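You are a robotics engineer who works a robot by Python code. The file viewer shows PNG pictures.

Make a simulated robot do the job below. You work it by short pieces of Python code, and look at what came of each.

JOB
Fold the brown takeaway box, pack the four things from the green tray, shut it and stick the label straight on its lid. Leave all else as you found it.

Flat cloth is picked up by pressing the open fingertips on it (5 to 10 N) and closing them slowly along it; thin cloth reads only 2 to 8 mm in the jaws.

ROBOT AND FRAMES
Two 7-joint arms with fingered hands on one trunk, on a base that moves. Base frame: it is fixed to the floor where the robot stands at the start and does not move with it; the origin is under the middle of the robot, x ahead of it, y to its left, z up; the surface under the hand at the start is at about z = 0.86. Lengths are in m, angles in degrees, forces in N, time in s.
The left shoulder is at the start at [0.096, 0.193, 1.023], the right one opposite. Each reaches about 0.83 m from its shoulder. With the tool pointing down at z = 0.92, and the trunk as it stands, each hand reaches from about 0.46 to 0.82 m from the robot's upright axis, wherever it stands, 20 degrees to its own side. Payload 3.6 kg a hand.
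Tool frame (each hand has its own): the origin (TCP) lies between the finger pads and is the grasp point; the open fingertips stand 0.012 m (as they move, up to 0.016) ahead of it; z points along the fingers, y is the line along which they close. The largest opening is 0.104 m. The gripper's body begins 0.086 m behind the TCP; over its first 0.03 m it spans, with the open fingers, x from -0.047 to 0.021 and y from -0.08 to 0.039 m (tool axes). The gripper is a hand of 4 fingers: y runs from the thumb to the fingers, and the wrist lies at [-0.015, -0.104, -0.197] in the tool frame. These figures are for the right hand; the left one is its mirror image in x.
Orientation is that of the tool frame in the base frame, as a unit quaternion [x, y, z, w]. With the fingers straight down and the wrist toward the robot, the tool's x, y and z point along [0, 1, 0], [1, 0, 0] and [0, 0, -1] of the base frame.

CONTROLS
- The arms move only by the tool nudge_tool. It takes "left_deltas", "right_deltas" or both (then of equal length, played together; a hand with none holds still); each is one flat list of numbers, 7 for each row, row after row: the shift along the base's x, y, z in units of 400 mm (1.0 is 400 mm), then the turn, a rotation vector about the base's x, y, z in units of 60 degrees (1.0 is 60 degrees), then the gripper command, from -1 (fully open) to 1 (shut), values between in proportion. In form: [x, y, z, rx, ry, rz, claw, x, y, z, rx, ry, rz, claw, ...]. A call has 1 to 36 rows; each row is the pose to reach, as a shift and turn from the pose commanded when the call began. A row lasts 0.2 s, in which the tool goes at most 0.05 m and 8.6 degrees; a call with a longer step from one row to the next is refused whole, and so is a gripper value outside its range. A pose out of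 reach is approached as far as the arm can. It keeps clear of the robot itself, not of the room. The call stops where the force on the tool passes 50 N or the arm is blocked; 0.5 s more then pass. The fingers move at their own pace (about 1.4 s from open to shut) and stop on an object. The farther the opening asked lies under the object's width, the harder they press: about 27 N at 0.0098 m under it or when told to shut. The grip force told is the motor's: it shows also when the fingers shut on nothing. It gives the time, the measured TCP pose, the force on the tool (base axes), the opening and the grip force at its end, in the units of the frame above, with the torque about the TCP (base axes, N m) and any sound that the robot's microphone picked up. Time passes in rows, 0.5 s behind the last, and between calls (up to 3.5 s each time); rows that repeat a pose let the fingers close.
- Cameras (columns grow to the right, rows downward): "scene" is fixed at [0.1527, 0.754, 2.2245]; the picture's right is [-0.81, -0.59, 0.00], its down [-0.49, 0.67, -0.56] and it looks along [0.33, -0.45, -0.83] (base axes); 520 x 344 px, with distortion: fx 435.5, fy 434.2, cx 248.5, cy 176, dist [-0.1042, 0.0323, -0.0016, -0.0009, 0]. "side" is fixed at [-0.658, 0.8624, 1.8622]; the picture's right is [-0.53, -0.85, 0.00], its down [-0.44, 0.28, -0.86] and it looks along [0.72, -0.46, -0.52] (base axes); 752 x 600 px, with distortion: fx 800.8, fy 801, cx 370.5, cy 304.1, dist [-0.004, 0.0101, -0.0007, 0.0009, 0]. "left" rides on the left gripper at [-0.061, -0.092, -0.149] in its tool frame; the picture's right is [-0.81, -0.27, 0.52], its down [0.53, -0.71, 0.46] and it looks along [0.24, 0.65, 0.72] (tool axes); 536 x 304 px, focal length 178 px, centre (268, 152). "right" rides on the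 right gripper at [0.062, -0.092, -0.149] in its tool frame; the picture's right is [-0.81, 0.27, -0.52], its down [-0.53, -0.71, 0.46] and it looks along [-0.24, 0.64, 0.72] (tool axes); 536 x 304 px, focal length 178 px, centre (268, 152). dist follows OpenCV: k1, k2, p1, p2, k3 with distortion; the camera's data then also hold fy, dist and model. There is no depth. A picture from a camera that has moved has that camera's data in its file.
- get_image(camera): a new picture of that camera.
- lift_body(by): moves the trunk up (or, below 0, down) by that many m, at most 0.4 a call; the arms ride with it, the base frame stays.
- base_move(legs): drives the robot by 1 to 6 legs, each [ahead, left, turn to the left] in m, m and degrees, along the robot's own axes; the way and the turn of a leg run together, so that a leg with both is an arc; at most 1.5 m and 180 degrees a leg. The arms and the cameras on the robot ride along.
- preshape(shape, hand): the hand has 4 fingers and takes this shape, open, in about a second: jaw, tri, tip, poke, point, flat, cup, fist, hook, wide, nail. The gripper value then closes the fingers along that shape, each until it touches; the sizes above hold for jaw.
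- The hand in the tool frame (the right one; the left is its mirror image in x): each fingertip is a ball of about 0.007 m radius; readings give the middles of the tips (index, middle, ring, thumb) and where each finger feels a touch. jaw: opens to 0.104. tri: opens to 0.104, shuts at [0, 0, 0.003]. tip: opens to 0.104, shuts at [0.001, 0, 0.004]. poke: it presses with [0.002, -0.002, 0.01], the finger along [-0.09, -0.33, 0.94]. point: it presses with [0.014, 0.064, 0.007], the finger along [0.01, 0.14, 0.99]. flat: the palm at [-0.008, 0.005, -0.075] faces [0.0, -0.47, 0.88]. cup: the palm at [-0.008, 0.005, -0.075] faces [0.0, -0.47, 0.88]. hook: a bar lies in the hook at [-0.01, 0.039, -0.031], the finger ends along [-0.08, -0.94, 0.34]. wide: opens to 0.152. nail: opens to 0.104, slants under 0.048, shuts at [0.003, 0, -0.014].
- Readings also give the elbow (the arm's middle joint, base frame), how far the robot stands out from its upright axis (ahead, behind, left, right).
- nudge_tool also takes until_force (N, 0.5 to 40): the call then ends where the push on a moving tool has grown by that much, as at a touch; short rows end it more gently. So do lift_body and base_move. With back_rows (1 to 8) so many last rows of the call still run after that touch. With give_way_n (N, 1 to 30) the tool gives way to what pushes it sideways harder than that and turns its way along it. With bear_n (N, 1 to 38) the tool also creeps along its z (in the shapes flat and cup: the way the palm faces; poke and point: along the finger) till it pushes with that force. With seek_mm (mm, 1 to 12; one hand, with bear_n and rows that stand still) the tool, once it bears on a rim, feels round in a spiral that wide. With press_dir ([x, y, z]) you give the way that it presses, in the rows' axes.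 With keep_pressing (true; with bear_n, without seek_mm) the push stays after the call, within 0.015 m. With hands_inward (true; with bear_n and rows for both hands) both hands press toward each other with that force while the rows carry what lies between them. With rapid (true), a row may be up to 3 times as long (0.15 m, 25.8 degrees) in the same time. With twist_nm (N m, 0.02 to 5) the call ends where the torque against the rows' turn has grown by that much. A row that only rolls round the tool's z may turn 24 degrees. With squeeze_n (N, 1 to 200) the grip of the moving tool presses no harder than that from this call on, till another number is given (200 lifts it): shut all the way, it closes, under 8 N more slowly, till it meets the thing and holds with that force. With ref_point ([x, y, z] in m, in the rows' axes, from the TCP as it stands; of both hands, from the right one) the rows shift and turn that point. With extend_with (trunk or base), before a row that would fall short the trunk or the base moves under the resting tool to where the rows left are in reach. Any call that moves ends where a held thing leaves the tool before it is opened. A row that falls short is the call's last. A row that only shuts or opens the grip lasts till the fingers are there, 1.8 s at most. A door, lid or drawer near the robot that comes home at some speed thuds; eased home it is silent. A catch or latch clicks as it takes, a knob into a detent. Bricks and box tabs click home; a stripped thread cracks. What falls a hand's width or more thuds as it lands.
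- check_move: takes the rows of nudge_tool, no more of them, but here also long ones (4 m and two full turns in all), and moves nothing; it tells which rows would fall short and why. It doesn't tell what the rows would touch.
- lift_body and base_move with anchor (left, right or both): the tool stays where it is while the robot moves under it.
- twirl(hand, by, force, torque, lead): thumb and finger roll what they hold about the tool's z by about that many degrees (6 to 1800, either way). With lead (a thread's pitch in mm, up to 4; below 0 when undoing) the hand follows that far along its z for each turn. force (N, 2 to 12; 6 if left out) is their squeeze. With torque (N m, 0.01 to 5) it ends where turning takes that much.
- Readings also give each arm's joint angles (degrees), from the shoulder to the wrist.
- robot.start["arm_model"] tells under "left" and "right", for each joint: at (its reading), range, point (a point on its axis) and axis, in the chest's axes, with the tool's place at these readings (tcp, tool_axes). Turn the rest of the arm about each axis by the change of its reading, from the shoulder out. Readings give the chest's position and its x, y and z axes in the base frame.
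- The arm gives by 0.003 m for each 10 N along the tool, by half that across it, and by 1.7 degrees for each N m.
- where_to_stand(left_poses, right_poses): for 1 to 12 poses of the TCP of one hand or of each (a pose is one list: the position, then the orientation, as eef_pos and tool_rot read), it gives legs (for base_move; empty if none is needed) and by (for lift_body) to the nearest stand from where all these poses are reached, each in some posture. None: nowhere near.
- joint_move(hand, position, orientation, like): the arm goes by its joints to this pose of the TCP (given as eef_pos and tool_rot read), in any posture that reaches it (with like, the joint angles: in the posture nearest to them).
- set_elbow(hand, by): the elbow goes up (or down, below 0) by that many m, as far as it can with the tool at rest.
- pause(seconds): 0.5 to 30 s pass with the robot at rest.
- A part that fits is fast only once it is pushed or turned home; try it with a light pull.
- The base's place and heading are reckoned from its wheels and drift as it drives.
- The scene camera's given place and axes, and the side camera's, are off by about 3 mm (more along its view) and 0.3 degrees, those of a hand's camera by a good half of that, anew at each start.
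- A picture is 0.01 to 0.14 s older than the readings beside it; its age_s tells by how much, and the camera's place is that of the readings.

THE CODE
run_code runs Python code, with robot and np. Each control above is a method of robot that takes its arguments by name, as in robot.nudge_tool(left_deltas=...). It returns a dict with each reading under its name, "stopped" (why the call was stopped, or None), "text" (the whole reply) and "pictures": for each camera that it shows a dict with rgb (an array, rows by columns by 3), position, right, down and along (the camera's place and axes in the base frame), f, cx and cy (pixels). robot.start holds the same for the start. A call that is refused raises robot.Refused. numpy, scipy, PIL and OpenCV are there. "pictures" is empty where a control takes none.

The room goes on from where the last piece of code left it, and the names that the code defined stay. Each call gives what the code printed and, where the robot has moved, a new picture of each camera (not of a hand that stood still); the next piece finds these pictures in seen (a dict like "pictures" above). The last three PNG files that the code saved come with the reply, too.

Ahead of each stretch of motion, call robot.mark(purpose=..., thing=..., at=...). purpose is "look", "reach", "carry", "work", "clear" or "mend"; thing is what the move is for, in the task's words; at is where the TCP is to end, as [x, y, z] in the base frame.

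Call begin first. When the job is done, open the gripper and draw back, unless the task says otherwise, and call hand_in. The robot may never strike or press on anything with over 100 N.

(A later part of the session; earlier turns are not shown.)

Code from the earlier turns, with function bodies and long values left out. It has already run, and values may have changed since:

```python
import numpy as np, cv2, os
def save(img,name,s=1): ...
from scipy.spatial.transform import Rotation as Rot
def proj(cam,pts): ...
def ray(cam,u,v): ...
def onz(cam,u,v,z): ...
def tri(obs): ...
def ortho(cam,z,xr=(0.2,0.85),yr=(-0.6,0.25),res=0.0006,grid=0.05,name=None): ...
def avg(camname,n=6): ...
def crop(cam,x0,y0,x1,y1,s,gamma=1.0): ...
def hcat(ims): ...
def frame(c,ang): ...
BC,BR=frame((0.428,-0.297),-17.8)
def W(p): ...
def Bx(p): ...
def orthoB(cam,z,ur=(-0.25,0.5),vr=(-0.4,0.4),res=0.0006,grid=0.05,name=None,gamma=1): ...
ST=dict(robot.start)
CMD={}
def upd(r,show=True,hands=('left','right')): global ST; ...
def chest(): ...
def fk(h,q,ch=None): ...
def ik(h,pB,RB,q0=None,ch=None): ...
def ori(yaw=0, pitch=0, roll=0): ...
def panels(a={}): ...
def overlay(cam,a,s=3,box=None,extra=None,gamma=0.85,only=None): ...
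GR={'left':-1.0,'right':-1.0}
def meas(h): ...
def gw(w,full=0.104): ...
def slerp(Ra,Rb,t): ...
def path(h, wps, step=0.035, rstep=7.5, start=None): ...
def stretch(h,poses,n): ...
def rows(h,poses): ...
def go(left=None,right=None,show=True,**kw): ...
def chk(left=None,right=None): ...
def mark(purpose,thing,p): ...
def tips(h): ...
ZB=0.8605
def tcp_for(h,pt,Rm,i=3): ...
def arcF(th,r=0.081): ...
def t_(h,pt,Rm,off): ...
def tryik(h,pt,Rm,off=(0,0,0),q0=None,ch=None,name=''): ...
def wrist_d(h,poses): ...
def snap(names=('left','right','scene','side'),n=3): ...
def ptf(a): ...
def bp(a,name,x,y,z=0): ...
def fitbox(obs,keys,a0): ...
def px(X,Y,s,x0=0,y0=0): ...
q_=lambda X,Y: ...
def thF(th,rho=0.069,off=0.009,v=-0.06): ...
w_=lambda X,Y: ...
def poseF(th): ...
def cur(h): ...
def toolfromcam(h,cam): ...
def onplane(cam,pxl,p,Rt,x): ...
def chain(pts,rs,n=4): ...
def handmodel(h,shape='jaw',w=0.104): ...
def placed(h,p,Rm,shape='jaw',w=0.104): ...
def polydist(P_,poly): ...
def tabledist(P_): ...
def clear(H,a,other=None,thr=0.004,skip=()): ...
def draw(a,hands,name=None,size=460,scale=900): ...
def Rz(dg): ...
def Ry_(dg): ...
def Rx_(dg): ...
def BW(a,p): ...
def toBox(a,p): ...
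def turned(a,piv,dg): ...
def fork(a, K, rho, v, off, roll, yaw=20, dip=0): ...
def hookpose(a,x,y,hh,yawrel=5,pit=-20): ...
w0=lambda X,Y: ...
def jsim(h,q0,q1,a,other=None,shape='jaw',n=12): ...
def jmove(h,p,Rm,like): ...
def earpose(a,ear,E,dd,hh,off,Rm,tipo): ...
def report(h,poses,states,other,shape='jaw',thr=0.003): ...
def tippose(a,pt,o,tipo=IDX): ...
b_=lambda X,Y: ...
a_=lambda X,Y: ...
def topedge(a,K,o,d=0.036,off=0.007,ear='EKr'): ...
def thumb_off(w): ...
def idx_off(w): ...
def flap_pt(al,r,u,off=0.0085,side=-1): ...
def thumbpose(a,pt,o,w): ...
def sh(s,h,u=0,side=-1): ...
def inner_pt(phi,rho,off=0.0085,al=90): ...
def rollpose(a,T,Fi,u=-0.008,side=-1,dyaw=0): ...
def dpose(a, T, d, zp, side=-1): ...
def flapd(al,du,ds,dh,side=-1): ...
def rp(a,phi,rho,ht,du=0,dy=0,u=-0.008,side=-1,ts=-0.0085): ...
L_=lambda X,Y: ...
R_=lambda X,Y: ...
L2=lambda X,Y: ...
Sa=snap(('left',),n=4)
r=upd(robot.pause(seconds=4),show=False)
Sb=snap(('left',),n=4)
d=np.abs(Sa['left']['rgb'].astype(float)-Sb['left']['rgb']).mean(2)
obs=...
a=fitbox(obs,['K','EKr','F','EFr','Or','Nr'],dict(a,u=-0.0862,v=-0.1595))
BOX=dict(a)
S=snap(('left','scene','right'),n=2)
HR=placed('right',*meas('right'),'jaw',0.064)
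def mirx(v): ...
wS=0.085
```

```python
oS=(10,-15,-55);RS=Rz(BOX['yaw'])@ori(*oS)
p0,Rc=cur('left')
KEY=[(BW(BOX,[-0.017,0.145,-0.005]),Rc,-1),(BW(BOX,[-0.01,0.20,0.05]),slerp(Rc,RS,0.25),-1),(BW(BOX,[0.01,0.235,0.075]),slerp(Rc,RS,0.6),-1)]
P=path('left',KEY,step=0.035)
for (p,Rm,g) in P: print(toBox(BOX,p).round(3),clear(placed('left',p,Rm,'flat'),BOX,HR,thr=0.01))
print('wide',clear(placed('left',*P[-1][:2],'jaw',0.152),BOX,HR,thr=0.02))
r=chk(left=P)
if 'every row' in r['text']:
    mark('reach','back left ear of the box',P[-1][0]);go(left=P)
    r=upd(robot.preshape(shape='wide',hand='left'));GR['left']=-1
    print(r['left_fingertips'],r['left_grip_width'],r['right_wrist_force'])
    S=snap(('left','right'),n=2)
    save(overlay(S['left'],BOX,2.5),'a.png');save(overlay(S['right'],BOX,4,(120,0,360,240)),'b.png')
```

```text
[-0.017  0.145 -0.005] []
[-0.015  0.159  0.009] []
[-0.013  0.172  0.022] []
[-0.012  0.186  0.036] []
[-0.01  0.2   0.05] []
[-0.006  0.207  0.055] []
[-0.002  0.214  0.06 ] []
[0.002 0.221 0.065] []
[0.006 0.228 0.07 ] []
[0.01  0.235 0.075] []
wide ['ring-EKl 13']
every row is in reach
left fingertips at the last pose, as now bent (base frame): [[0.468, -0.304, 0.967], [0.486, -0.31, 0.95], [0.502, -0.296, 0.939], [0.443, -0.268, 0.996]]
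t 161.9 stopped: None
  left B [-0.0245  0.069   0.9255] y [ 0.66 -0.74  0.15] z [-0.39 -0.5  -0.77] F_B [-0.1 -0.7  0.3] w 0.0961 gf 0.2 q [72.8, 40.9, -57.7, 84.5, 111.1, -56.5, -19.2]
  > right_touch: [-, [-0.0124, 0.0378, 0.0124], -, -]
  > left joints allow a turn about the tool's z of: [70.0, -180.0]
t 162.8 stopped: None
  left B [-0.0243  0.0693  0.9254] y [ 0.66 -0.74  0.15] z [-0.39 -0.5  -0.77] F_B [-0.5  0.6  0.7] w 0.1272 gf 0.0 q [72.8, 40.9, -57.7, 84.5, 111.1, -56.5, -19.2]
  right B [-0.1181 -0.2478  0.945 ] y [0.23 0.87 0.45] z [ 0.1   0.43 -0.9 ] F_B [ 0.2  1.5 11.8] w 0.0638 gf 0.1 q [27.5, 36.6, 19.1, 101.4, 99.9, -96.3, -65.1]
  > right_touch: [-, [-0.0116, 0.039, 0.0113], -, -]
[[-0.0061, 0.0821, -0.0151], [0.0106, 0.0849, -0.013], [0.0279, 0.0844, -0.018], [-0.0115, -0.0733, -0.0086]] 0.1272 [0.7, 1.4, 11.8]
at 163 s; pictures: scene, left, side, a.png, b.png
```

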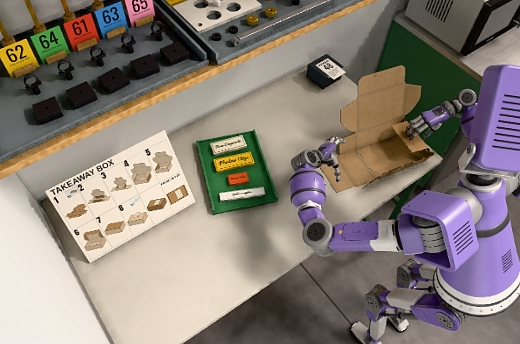

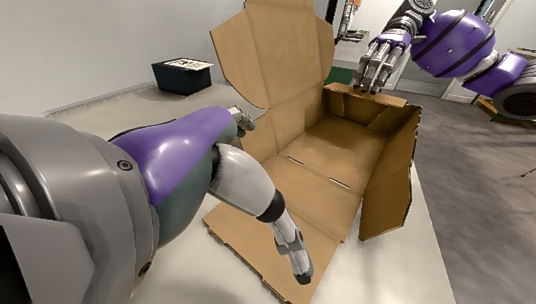

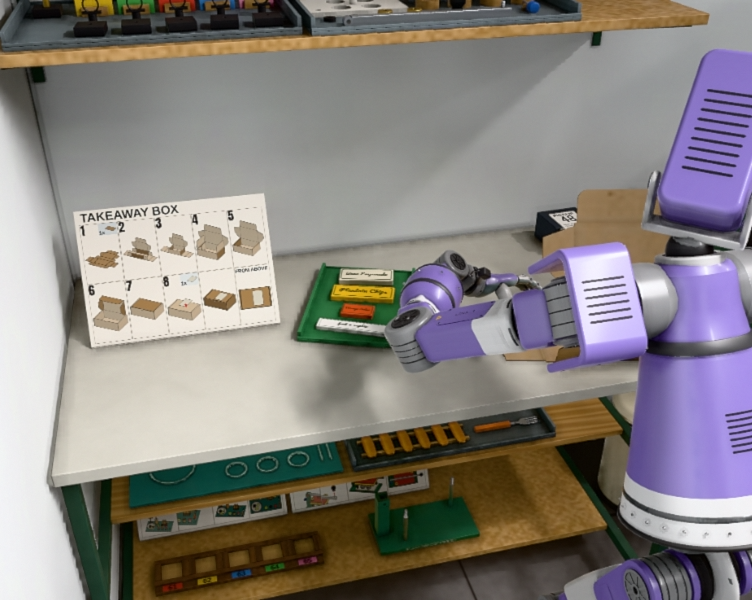

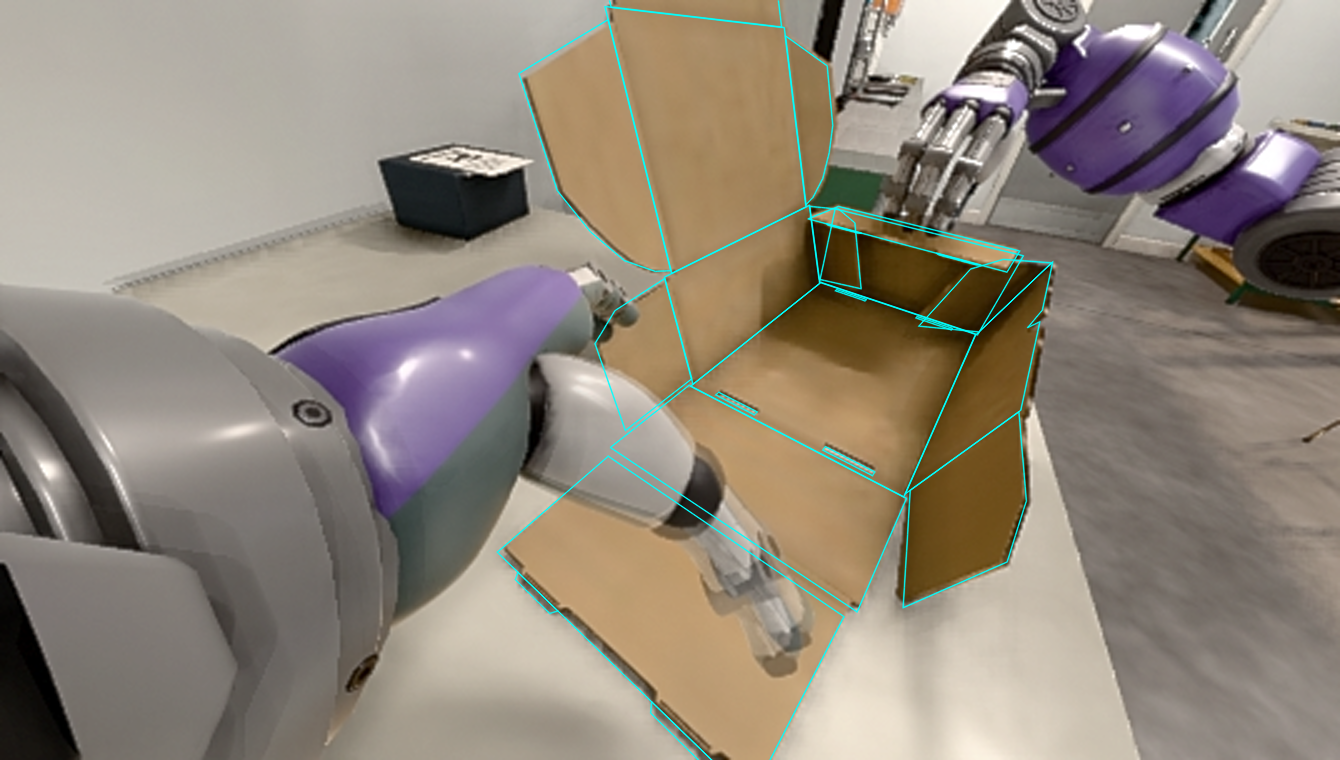

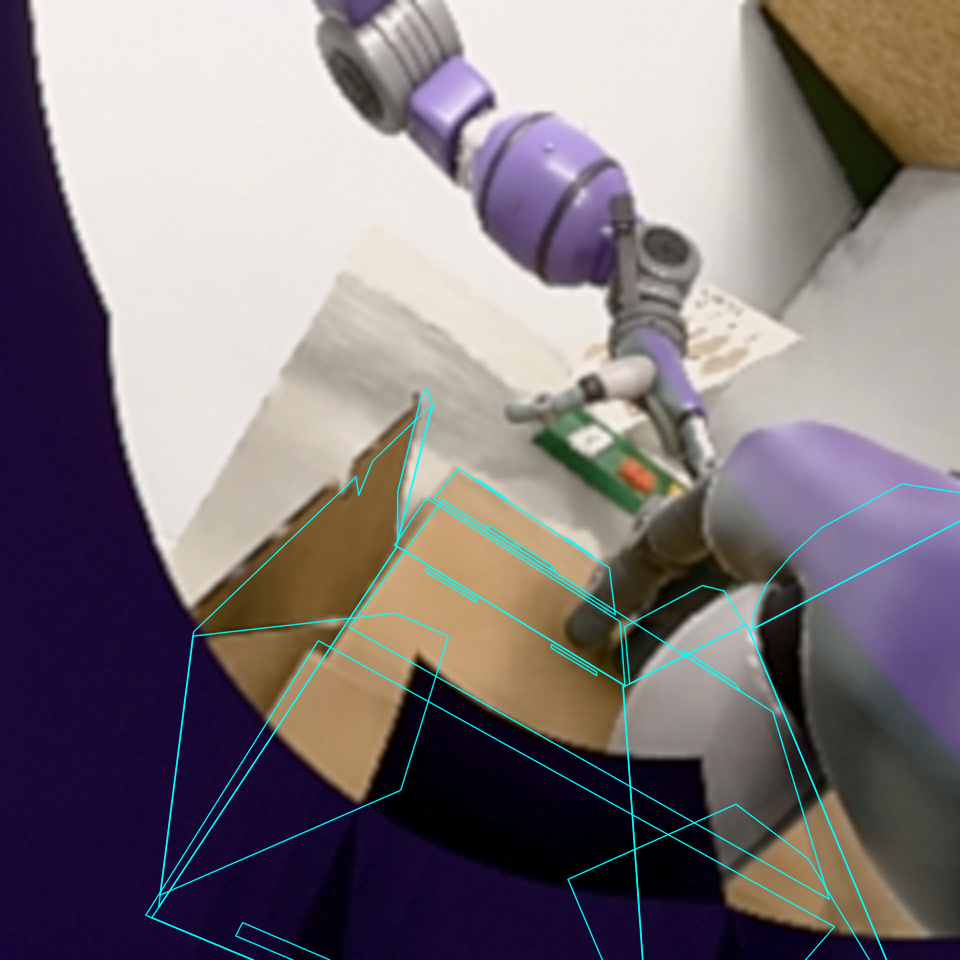

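```python
_hm=handmodel
def handmodel(h,shape='jaw',w=0.104):
    if shape!='wide' or w<=0.104: return _hm(h,'jaw' if shape=='wide' else shape,w)
    H=_hm(h,'jaw',0.104);t=(w-0.104)/0.048
    for n in ('idx','mid','ring','thumb'):
        v=H[n];c=np.array([0.026,-0.07]) if n!='thumb' else np.array([-0.025,-0.085]);an=np.radians(-22*t if n!='thumb' else 18*t)
        Rr=np.array([[np.cos(an),-np.sin(an)],[np.sin(an),np.cos(an)]]);v[:,1:3]=(v[:,1:3]-c)@Rr.T+c
    return H
def gww(w): return 1-2*w/0.152
print({k:v[-1].round(4) for k,v in handmodel('left','wide',0.152).items()})
def ep(E,dd,off=0.0085): return (*earpose(BOX,'EKl',E,dd,0.052,off,ori(*oS),mirx(idx_off(wS))),gww(wS))
k0=ep(-22,0.09);k1=ep(-20,0.058)
P1=path('left',[k0,k1],step=0.03,rstep=6)
for (p,Rm,g) in P1: print(toBox(BOX,p).round(3),clear(placed('left',p,Rm,'wide',0.152*(1-g)/2),BOX,HR,thr=0.006))
P2=[ep(E,dd) for E,dd in ((-5,0.056),(12,0.054),(30,0.052),(48,0.05),(66,0.049),(84,0.048),(100,0.048),(115,0.048),(128,0.048),(138,0.048),(143,0.048))]
r=chk(left=P1+P2)
if 'every row' in r['text']:
    mark('reach','back left ear of the box',P1[-1][0]);r=go(left=P1)
    print(r['left_fingertips'],r['left_touch'],mirx(idx_off(wS)))
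    if not r['stopped'] and abs(r['left_fingertips'][0][1]-idx_off(wS)[1])<0.005 and not any(r['left_touch']):
        mark('work','back left ear of the box',P2[-1][0]);r=go(left=P2,until_force=6)
        print(r['left_touch'],r['right_wrist_force'])
    S=snap(('left','right'),n=2)
    save(overlay(S['left'],dict(BOX,EKl=140),2.5),'a.png');save(overlay(S['right'],dict(BOX,EKl=140),4,(120,0,360,240)),'b.png')
```

```text
{'idx': array([-0.006 ,  0.0837, -0.014 ,  0.0075]), 'mid': array([ 0.011 ,  0.0837, -0.014 ,  0.0075]), 'ring': array([ 0.028 ,  0.0837, -0.014 ,  0.0075]), 'thumb': array([-0.    , -0.0852, -0.0131,  0.0075]), 'palm': array([ 0.0294, -0.045 , -0.118 ,  0.018 ]), 'wrist': array([ 0.015, -0.104, -0.197,  0.055]), 'cam': array([-0.062, -0.092, -0.149,  0.016])}
[0.021 0.231 0.069] []
[0.032 0.227 0.064] []
[0.043 0.223 0.058] ['idx-EKl 5']
[0.054 0.219 0.053] []
[0.065 0.215 0.047] []
[0.076 0.211 0.041] ['ring-table 5']
[0.087 0.207 0.036] ['ring-table -3']
[0.08  0.192 0.039] ['ring-table -1']
[0.074 0.178 0.041] ['ring-table 2']
every row is in reach
left fingertips at the last pose, as now bent (base frame): [[0.43, -0.39, 0.916], [0.433, -0.382, 0.901], [0.44, -0.371, 0.889], [0.298, -0.296, 0.939]]
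t 165.2 stopped: None
  left B [0.0273 0.0004 0.8963] y [ 0.94 -0.3  -0.16] z [-0.33 -0.77 -0.54] F_B [0.4 1.1 6.7] w 0.0835 gf 0.1 q [73.9, 32.7, -66.4, 78.0, 102.2, -36.9, 22.8]
  > left_touch: [-, -, [0.0281, 0.0531, 0.0068], -]
  > right_touch: [-, [-0.0125, 0.0394, 0.012], -, -]
  > left joints allow a turn about the tool's z of: [60.0, -110.0]
[[-0.0058, 0.0421, 0.0049], [0.012, 0.046, 0.0042], [0.0256, 0.05, -0.0005], [-0.0016, -0.0369, 0.0054]] [None, None, [0.0281, 0.0531, 0.0068], None] [-0.006   0.0491  0.0036]
at 165 s; pictures: scene, left, side, a.png, b.png
```

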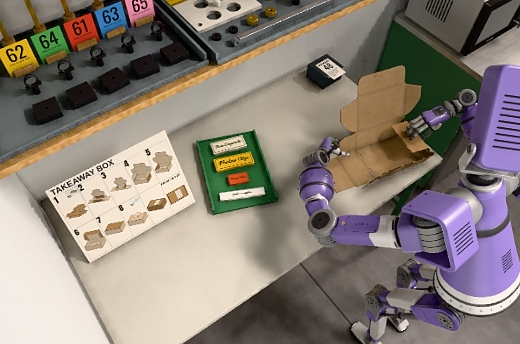

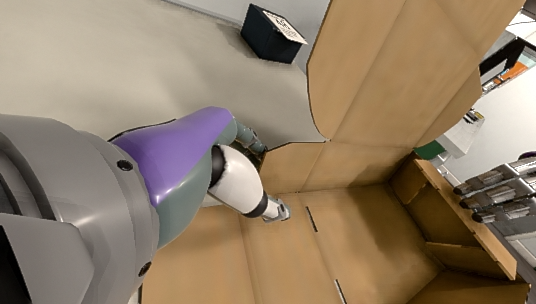

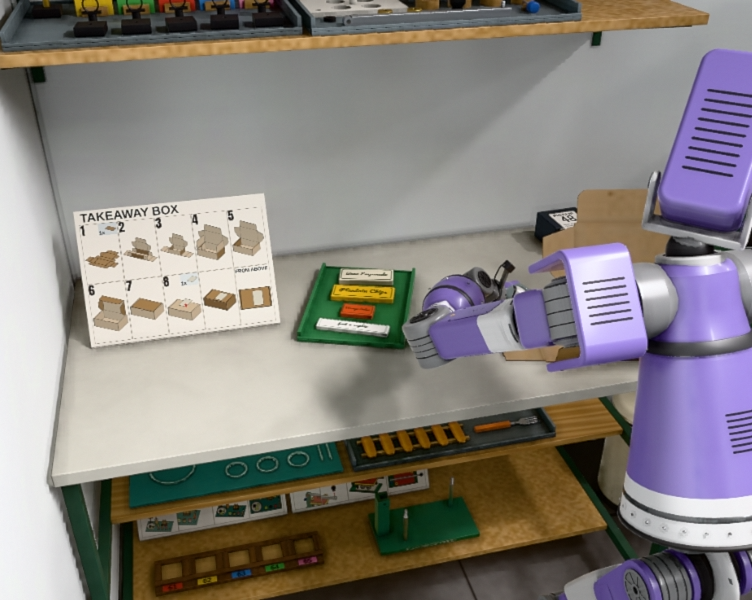

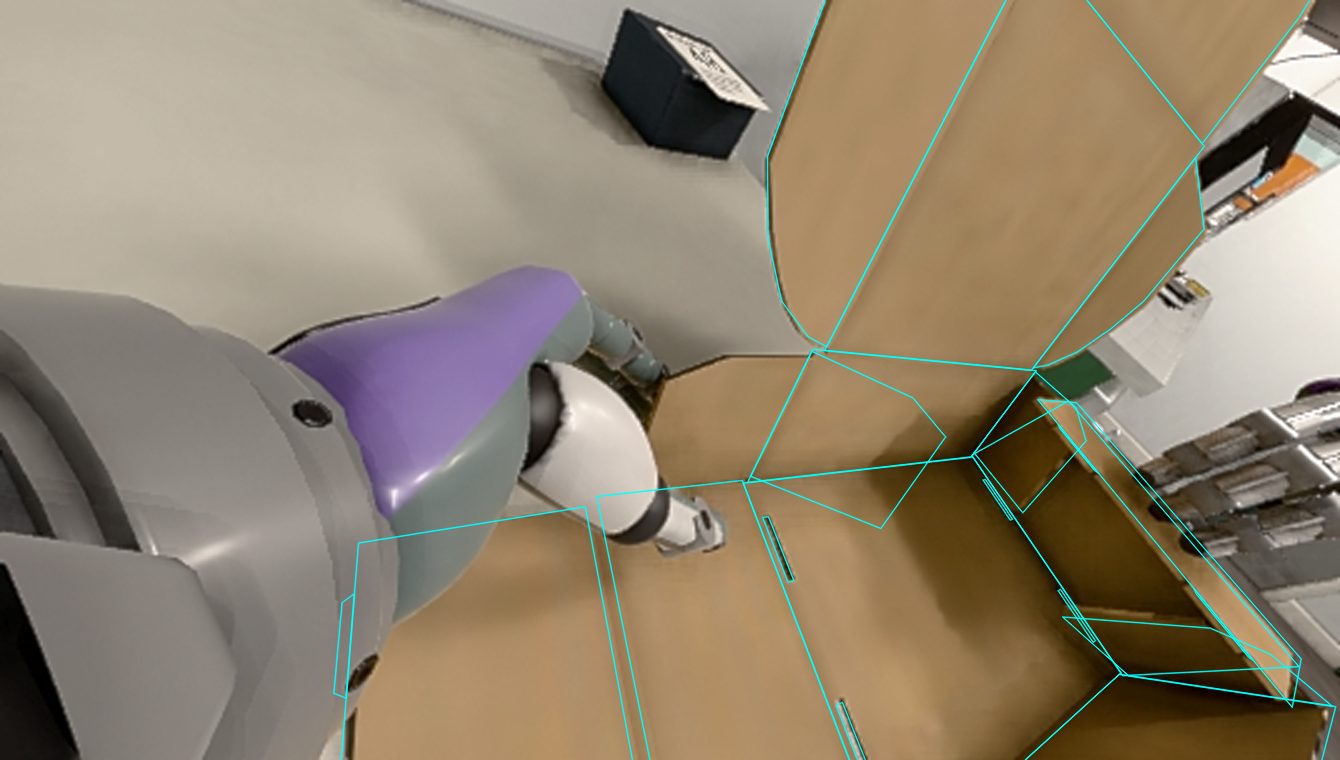

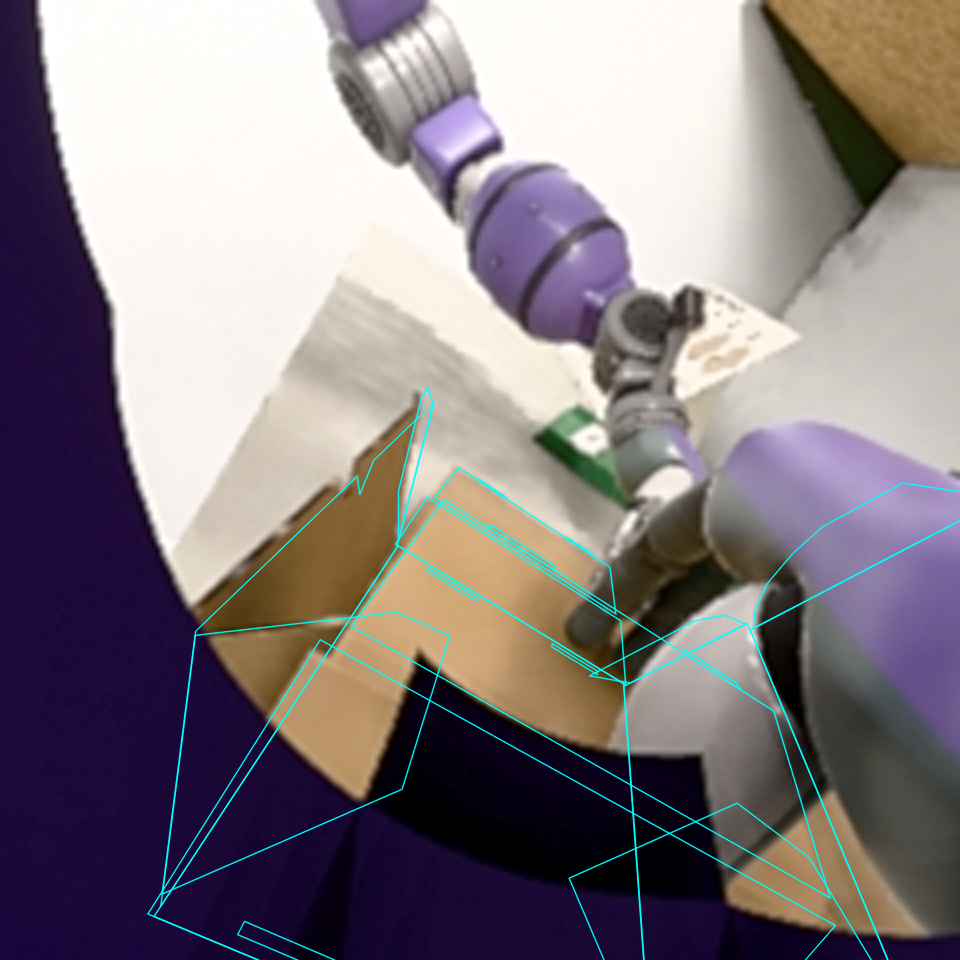

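```python
pc,Rc=P[-1][0],P[-1][1]
pm=np.array([-0.0243,0.0693,0.9254]);y=np.array([0.66,-0.74,0.15]);z=np.array([-0.39,-0.5,-0.77])
print('free-air offset',(pm-pc).round(4),Rc[:,1].round(2),Rc[:,2].round(2))
pm2,Rm2=meas('left');print('now',(pm2-CMD['left'][0]).round(4),np.degrees(Rot.from_matrix(Rm2@CMD['left'][1].T).as_rotvec()).round(1))
r=robot.get_image(camera='left');print(r['text'][:1500])
print([toBox(BOX,t).round(4) for t in tips('left')])
```

```text
free-air offset [-0.0013  0.0022 -0.0101] [ 0.68 -0.71  0.18] [-0.35 -0.53 -0.77]
now [ 0.0011  0.0034 -0.0054] [-0.9  0.7 -1.7]
taken
[array([0.1154, 0.1711, 0.0314]), array([0.1178, 0.1813, 0.0165]), array([0.1212, 0.1924, 0.0071]), array([0.0371, 0.1789, 0.04  ])]
at 165 s; pictures: none, as the robot has not moved
```

```python
CMD['left']=(CMD['left'][0]+np.array([-0.001,0.0025,-0.010]),Rot.from_rotvec(np.radians([-0.9,0.7,-1.7])).as_matrix()@CMD['left'][1])
IL=np.array([-0.0058,0.043,0.005])
def okpath(h,P,a,other,shape,wf,lim=0.0,ignore=()):
    bad=[]
    for i,(p,Rm,g) in enumerate(P):
        aa=a[i] if isinstance(a,list) else a
        c=[x for x in clear(placed(h,p,Rm,shape,wf(g)),aa,other,thr=lim) if not any(k in x for k in ignore)]
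        if c: bad.append((i,c))
    if bad: print('CONTACTS',bad)
    return not bad
def ep(E,dd,off=0.0085): return (*earpose(BOX,'EKl',E,dd,0.054,off,ori(*oS),IL),gww(wS))
Es=((-5,0.056),(12,0.054),(30,0.052),(48,0.05),(66,0.049),(84,0.048),(100,0.048),(115,0.048),(128,0.048),(138,0.048),(143,0.048))
P2=[ep(E,dd) for E,dd in Es]
ok=okpath('left',P2,[dict(BOX,EKl=max(E,0)) for E,_ in Es],HR,'jaw',lambda g:0.072,0.003,ignore=('EKl',))
r=chk(left=P2)
if ok and 'every row' in r['text']:
    mark('work','back left ear of the box',P2[-1][0]);r=go(left=P2)
    print(r['left_touch'],r['right_wrist_force'],r['left_fingertips'],(meas('left')[0]-P2[-1][0]).round(4))
    S=snap(('left','right'),n=2)
    save(overlay(S['left'],dict(BOX,EKl=143),2.5),'a.png');save(overlay(S['right'],dict(BOX,EKl=143),4,(120,0,360,240)),'b.png')
```

```text
every row is in reach
left fingertips at the last pose, as now bent (base frame): [[0.395, -0.384, 0.925], [0.402, -0.376, 0.911], [0.41, -0.368, 0.901], [0.33, -0.337, 0.934]]
t 167.9 stopped: None
  left B [-0.0442 -0.072   0.9295] y [ 0.95 -0.27 -0.16] z [-0.31 -0.77 -0.55] F_B [-0.7  1.1  0.2] w 0.0853 gf 0.0 q [76.4, 34.0, -74.3, 100.9, 67.4, -32.2, 66.3]
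  > left_touch: [[-0.0102, 0.0544, 0.0104], -, -, -]
  > right_touch: [-, [-0.0124, 0.039, 0.0123], -, -]
  > left joints allow a turn about the tool's z of: [10.0, -150.0]
[[-0.0102, 0.0544, 0.0104], None, None, None] [0.0, 1.3, 12.4] [[-0.0077, 0.049, 0.0039], [0.0104, 0.0485, 0.0048], [0.0277, 0.05, 0.001], [0.0003, -0.0495, 0.0031]] [-0.0013  0.0012  0.0009]
at 168 s; pictures: scene, left, side, a.png, b.png
```

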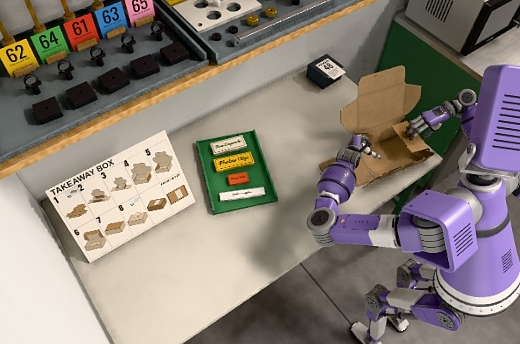

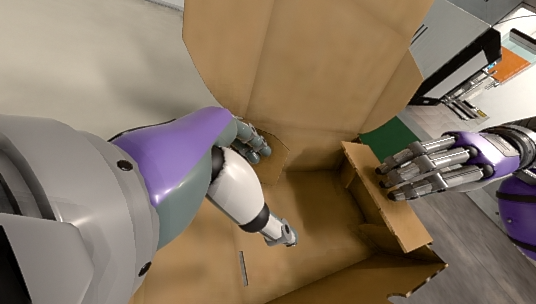

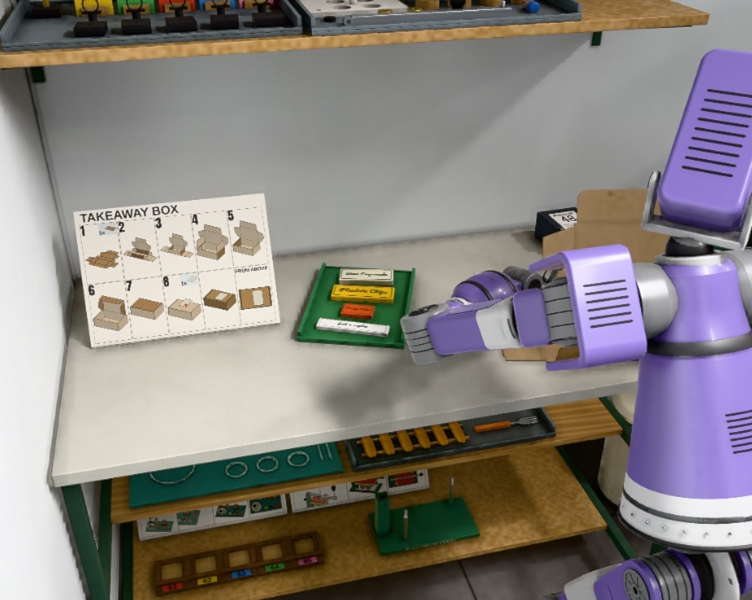

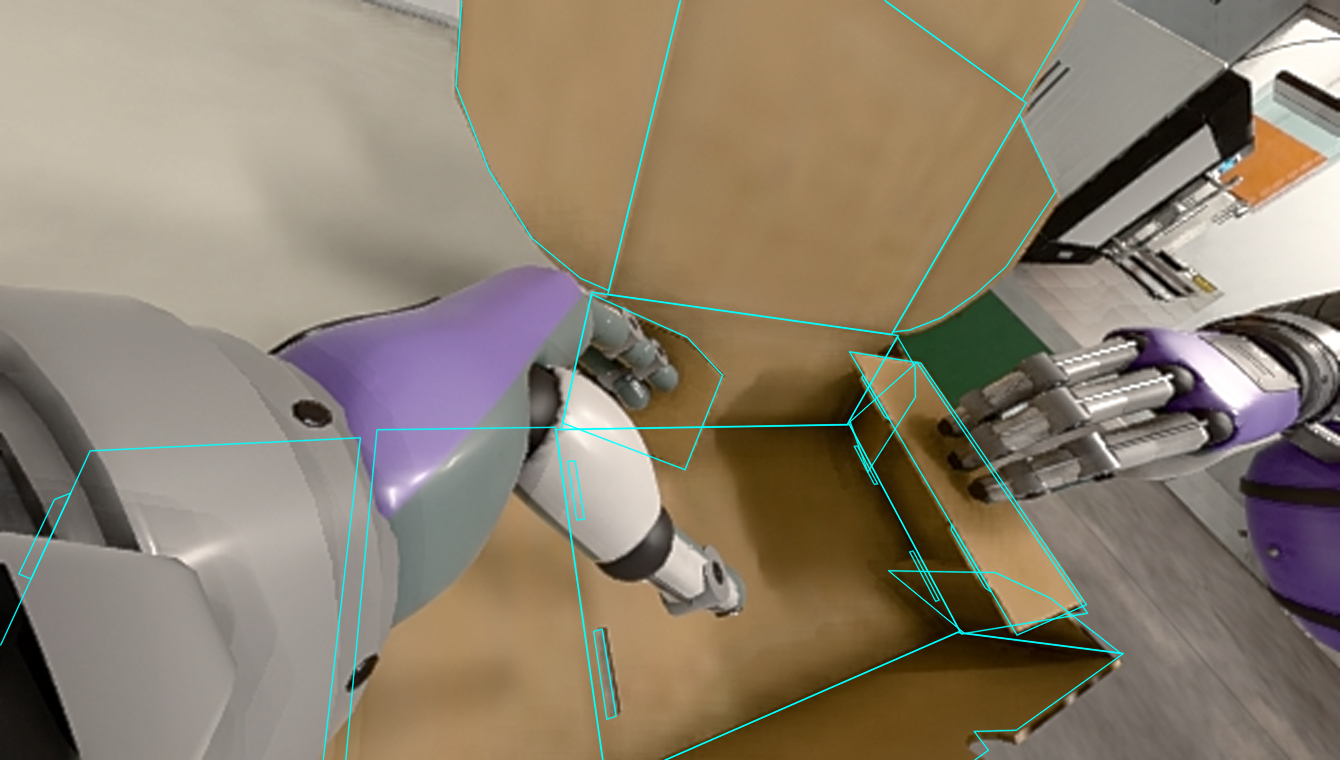

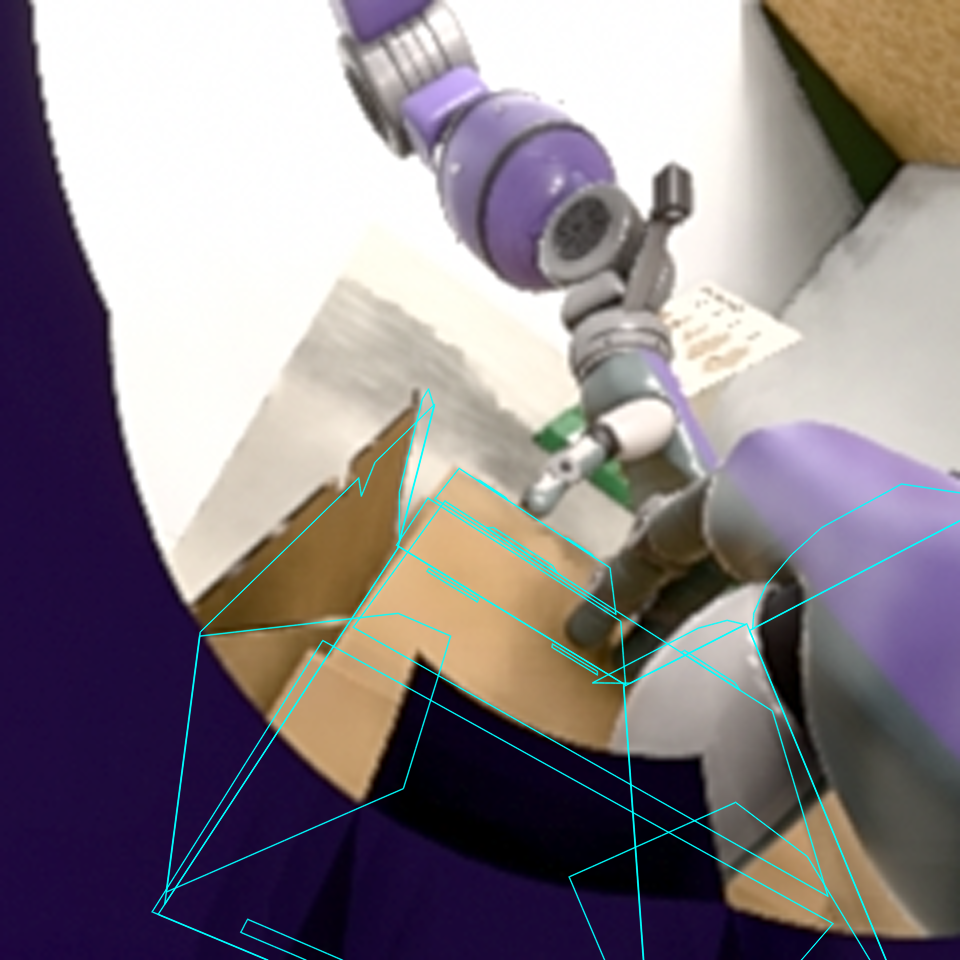

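```python
def wz(w): return 0.0035 if w<=0.104 else 0.0035-0.0170*((w-0.104)/0.048)**1.3
def MIDW(w): return np.array([0.0106,w/2+0.0075,wz(w)+0.001])
def THW(w): return np.array([0,-w/2-0.0078,wz(w)])
def ear_top(a,K,d,E=None,off=0.007,ear='EKl'):
    aa=dict(a,K=K);
    if E is not None: aa[ear]=E
    return bp(aa,ear,0.0765+0.0785-0.08*d+off,0.118+d)
def holdpose(a,pt,pit,w,yaw=0):
    Rm=Rz(a['yaw'])@ori(yaw,pit,0);return np.array(pt)-Rm@MIDW(w),Rm,gww(w)
IL=np.array([-0.0077,0.049,0.004]);wH=0.13
Pa=[ep(E,dd,of) for E,dd,of in ((130,0.048,0.0085),(115,0.048,0.0085),(100,0.048,0.0085),(88,0.048,0.0095),(80,0.048,0.015))]
hov=holdpose(BOX,ear_top(BOX,66.5,0.043,82)+[0,0,0.016],0,wH)
Rq=Pa[-1][1]
w1=(BW(BOX,toBox(BOX,Pa[-1][0])+[-0.004,0.012,0.035]),slerp(Rq,hov[1],0.12),gww(0.09))
w2=(BW(BOX,[-0.004,0.135,0.122]),slerp(Rq,hov[1],0.55),gww(0.11))
Pb=path('left',[w1,w2,hov],step=0.025,rstep=7,start=Pa[-1])
BOX['EKl']=82
for (p,Rm,g) in Pb: print(toBox(BOX,p).round(3),clear(placed('left',p,Rm,'wide',0.152*(1-g)/2),BOX,HR,thr=0.008))
ok=okpath('left',Pb,BOX,HR,'wide',lambda g:0.152*(1-g)/2,0.002)
q=tryik('left',hov[0],hov[1])
r=chk(left=Pa+Pb)
if ok and 'every row' in r['text']:
    mark('reach','front and back wall of the box',hov[0]);r=go(left=Pa+Pb)
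    print(r['left_touch'],r['right_wrist_force'],r['left_fingertips'],MIDW(wH),THW(wH),(meas('left')[0]-hov[0]).round(4))
    S=snap(('left','right'),n=2)
    save(overlay(S['left'],BOX,2.5),'a.png');save(overlay(S['right'],BOX,4,(120,0,360,240)),'b.png')
```

```text
[0.006 0.157 0.088] []
[0.004 0.163 0.105] []
[0.002 0.156 0.11 ] []
[-0.     0.149  0.114] []
[-0.002  0.142  0.118] []
[-0.004  0.135  0.122] []
[-0.004  0.13   0.118] []
[-0.003  0.124  0.114] []
[-0.003  0.119  0.109] []
[-0.002  0.113  0.105] []
 [107.  18. -94. 115.  45. -84.  87.] err 0.0 elbow [-0.16  0.28  1.18] wrist [-0.16 -0.01  1.16]
every row is in reach
left fingertips at the last pose, as now bent (base frame): [[0.391, -0.355, 0.962], [0.4, -0.34, 0.962], [0.41, -0.326, 0.965], [0.31, -0.299, 0.964]]
t 171.4 stopped: None
  left B [-0.0625 -0.0484  0.9668] y [ 0.98 -0.22 -0.01] z [-0.01  0.   -1.  ] F_B [-0.8  0.1  0.7] w 0.1299 gf 0.2 q [101.8, 17.8, -89.0, 113.8, 43.2, -87.6, 83.0]
  > right_touch: [-, [-0.0118, 0.0386, 0.0115], -, -]
  > left joints allow a turn about the tool's z of: [220.0, -110.0]
Traceback (most recent call last):
  File "code76", line 25, in <module>
    print(r['left_touch'],r['right_wrist_force'],r['left_fingertips'],MIDW(wH),THW(wH),(meas('left')[0]-hov[0]).round(4))
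          ~^^^^^^^^^^^^^^
KeyError: 'left_touch'
at 171 s; pictures: scene, left, side
```

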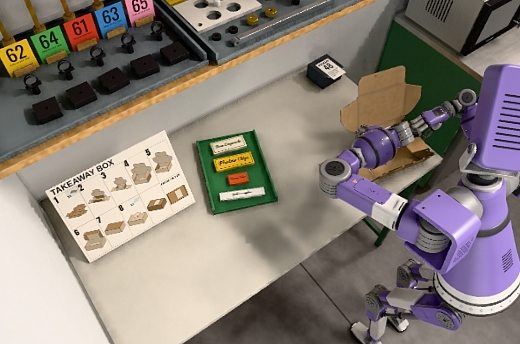

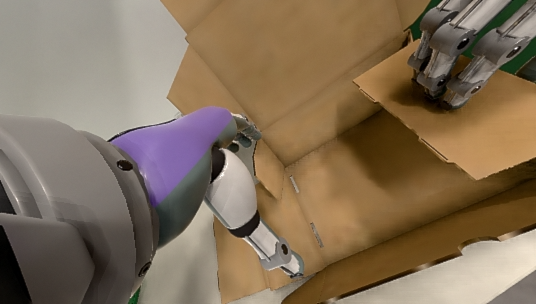

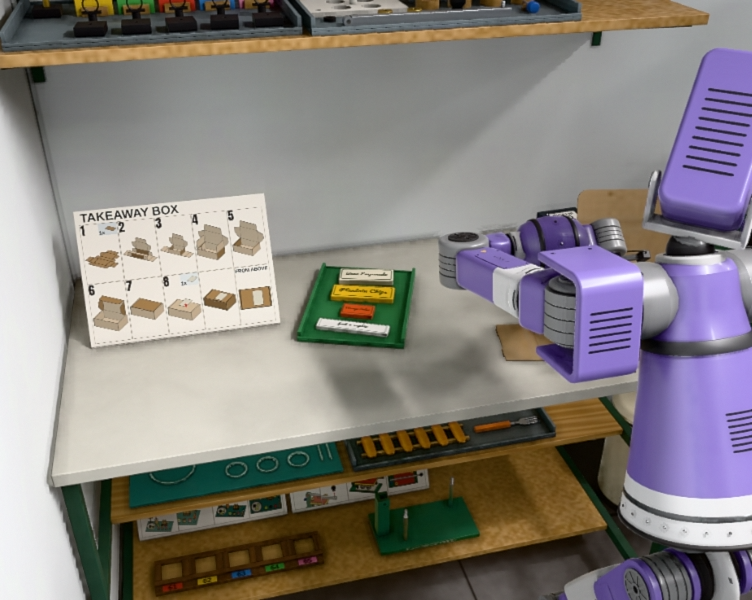

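```python
print(r['right_wrist_force'],r['left_fingertips'],MIDW(wH),THW(wH),(meas('left')[0]-hov[0]).round(4))
print([toBox(BOX,t).round(4) for t in tips('left')])
S=snap(('left','right'),n=3)
save(overlay(S['left'],BOX,2.5,extra=tips('left')),'a.png');save(overlay(S['right'],BOX,4,(120,0,360,240),extra=tips('left')),'b.png');save(crop(S['left'],200,90,340,230,8,0.8),'c.png')
```

```text
[-1.0, 1.8, 10.1] [[-0.0061, 0.0725, -0.0049], [0.0107, 0.0721, -0.0043], [0.0282, 0.0729, -0.0081], [-0.0001, -0.0714, -0.0064]] [ 0.0106  0.0725 -0.0032] [ 0.     -0.0728 -0.0042] [0.0002 0.0001 0.0012]
[array([0.0704, 0.108 , 0.1102]), array([0.0699, 0.1248, 0.1096]), array([0.0706, 0.1423, 0.1134]), array([-0.0735,  0.1129,  0.1137])]
at 171 s; pictures: a.png, b.png, c.png
```

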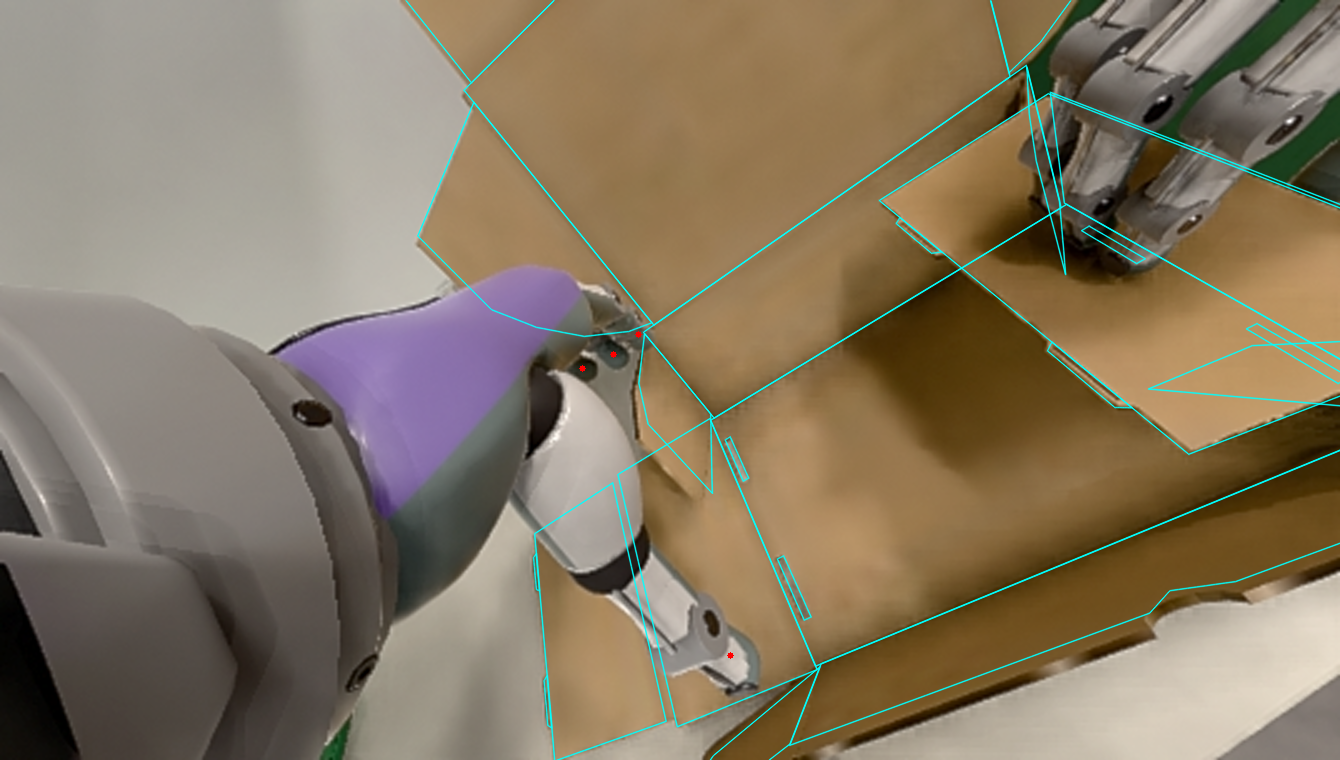

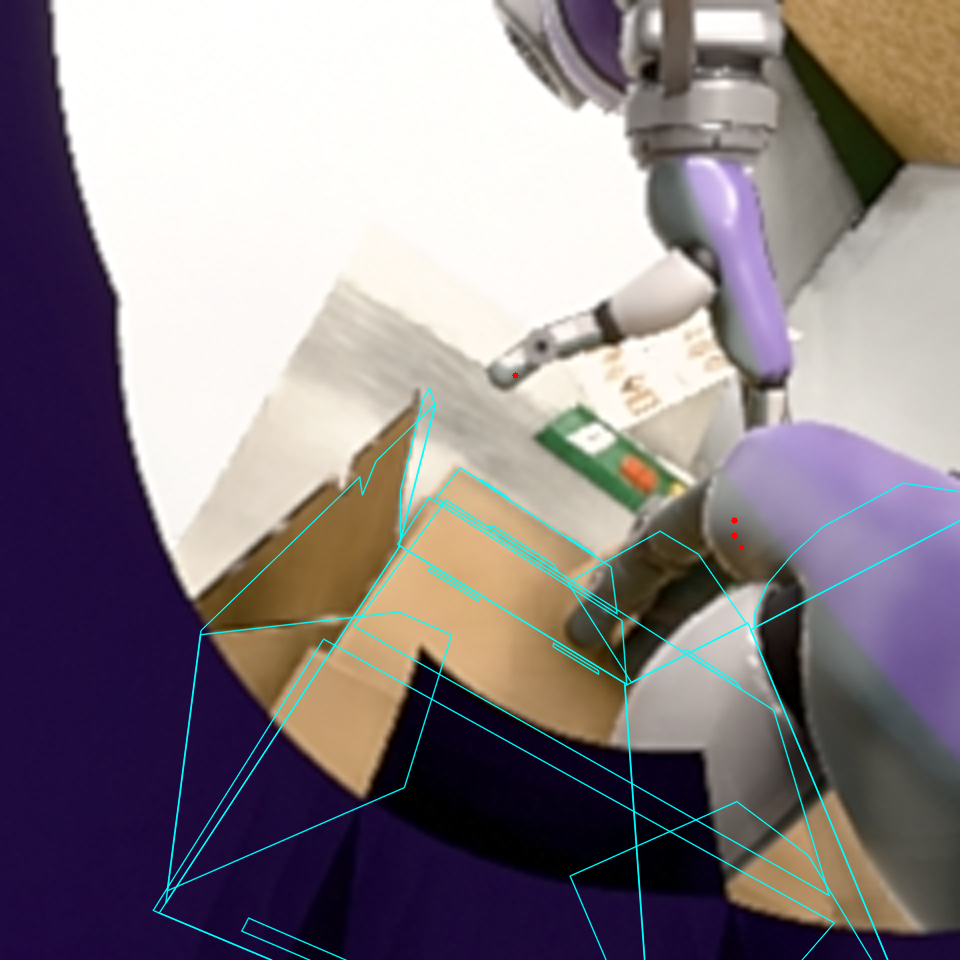

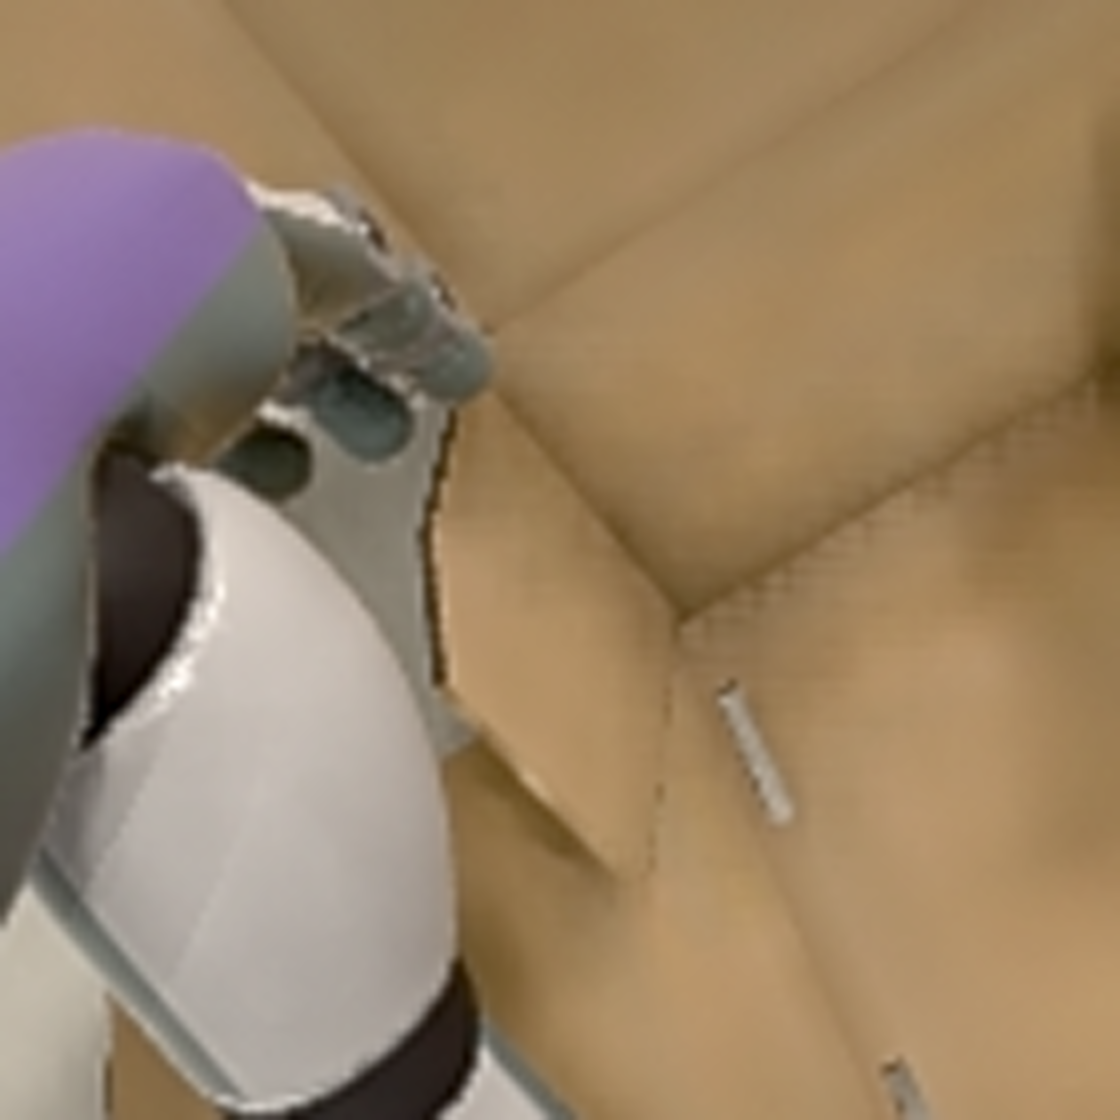

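```python
C_=lambda X,Y:px(X,Y,8,200,90);L2=lambda X,Y:px(X,Y,2.5,0,0);R4=lambda X,Y:px(X,Y,4,120,0)
obs=[(S['left'],'EKl',(.153,.168),C_(428,530)),(S['left'],'EKl',(.141,.19),C_(440,690)),(S['left'],'EKl',(.081,.19),C_(622,885)),
(S['left'],'floor',(.0765,.118),C_(682,625)),(S['left'],'floor',(.057,.115),C_(728,686)),(S['left'],'floor',(.025,.115),C_(788,822)),(S['left'],'floor',(-.025,.115),C_(895,1062)),
(S['left'],'L',(.308,.11),L2(464,96)),(S['left'],'Wl',(.277,.181),L2(417,245)),(S['left'],'Ol',(-.078,.204),L2(668,727)),(S['left'],'Nl',(.071,.29),L2(533,532)),
(S['left'],'F',(-.158,.01),L2(1156,628)),(S['left'],'F',(-.158,-.01),L2(1250,597)),
(S['left'],'Nr',(.071,-.29),L2(880,201)),(S['left'],'Nr',(-.071,-.29),L2(1188,455)),(S['right'],'Or',(-.078,-.204),R4(311,648)),(S['right'],'Nr',(-.071,-.29),R4(458,470)),(S['right'],'F',(-.158,-.118),R4(196,603))]
a=fitbox(obs,['u','v','yaw','K','EKl','F','Or','Nr'],BOX)
save(overlay(S['left'],a,2.5,extra=tips('left')),'a.png')
print(toBox(a,ear_top(a,a['K'],0.043)),[toBox(a,t).round(4) for t in tips('left')])
# ray check of the ear's top corner
for nm,XY in (('A',C_(428,530)),('B',C_(440,690))):
    for hh in (0.083,0.086,0.089): print(nm,hh,toBox(a,Bx(onz(S['left'],*XY,ZB+hh))).round(4))
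```

```text
{'u': -0.0874, 'v': -0.1583, 'yaw': -13.3771, 'K': 67.8832, 'EKl': 74.5121, 'F': 72.9528, 'Or': 102.9691, 'Nr': 67.8779} res [-1.6  0.8 -1.2 -1.8  1.8  0.2  0.3 -0.3 -0.1  0.3 -0.3 -0.1  0.   1.2 -1.4 -2.1 -1.1 -2.5  3.1  0.8  0.4  1.   0.1  0.4 -2.6  0.5 -1.9 -2.1  1.4  0.8  2.3
 -4.7 -1.6  2.9 -2.9  4.2]
[0.069  0.1295 0.0916] [array([0.0714, 0.1074, 0.1102]), array([0.0708, 0.1242, 0.1096]), array([0.0715, 0.1417, 0.1134]), array([-0.0725,  0.1117,  0.1137])]
A 0.083 [0.0657 0.1316 0.083 ]
A 0.086 [0.063  0.1302 0.086 ]
A 0.089 [0.0603 0.1288 0.089 ]
B 0.083 [0.0351 0.1377 0.083 ]
B 0.086 [0.033  0.1362 0.086 ]
B 0.089 [0.0308 0.1347 0.089 ]
at 171 s; pictures: a.png
```

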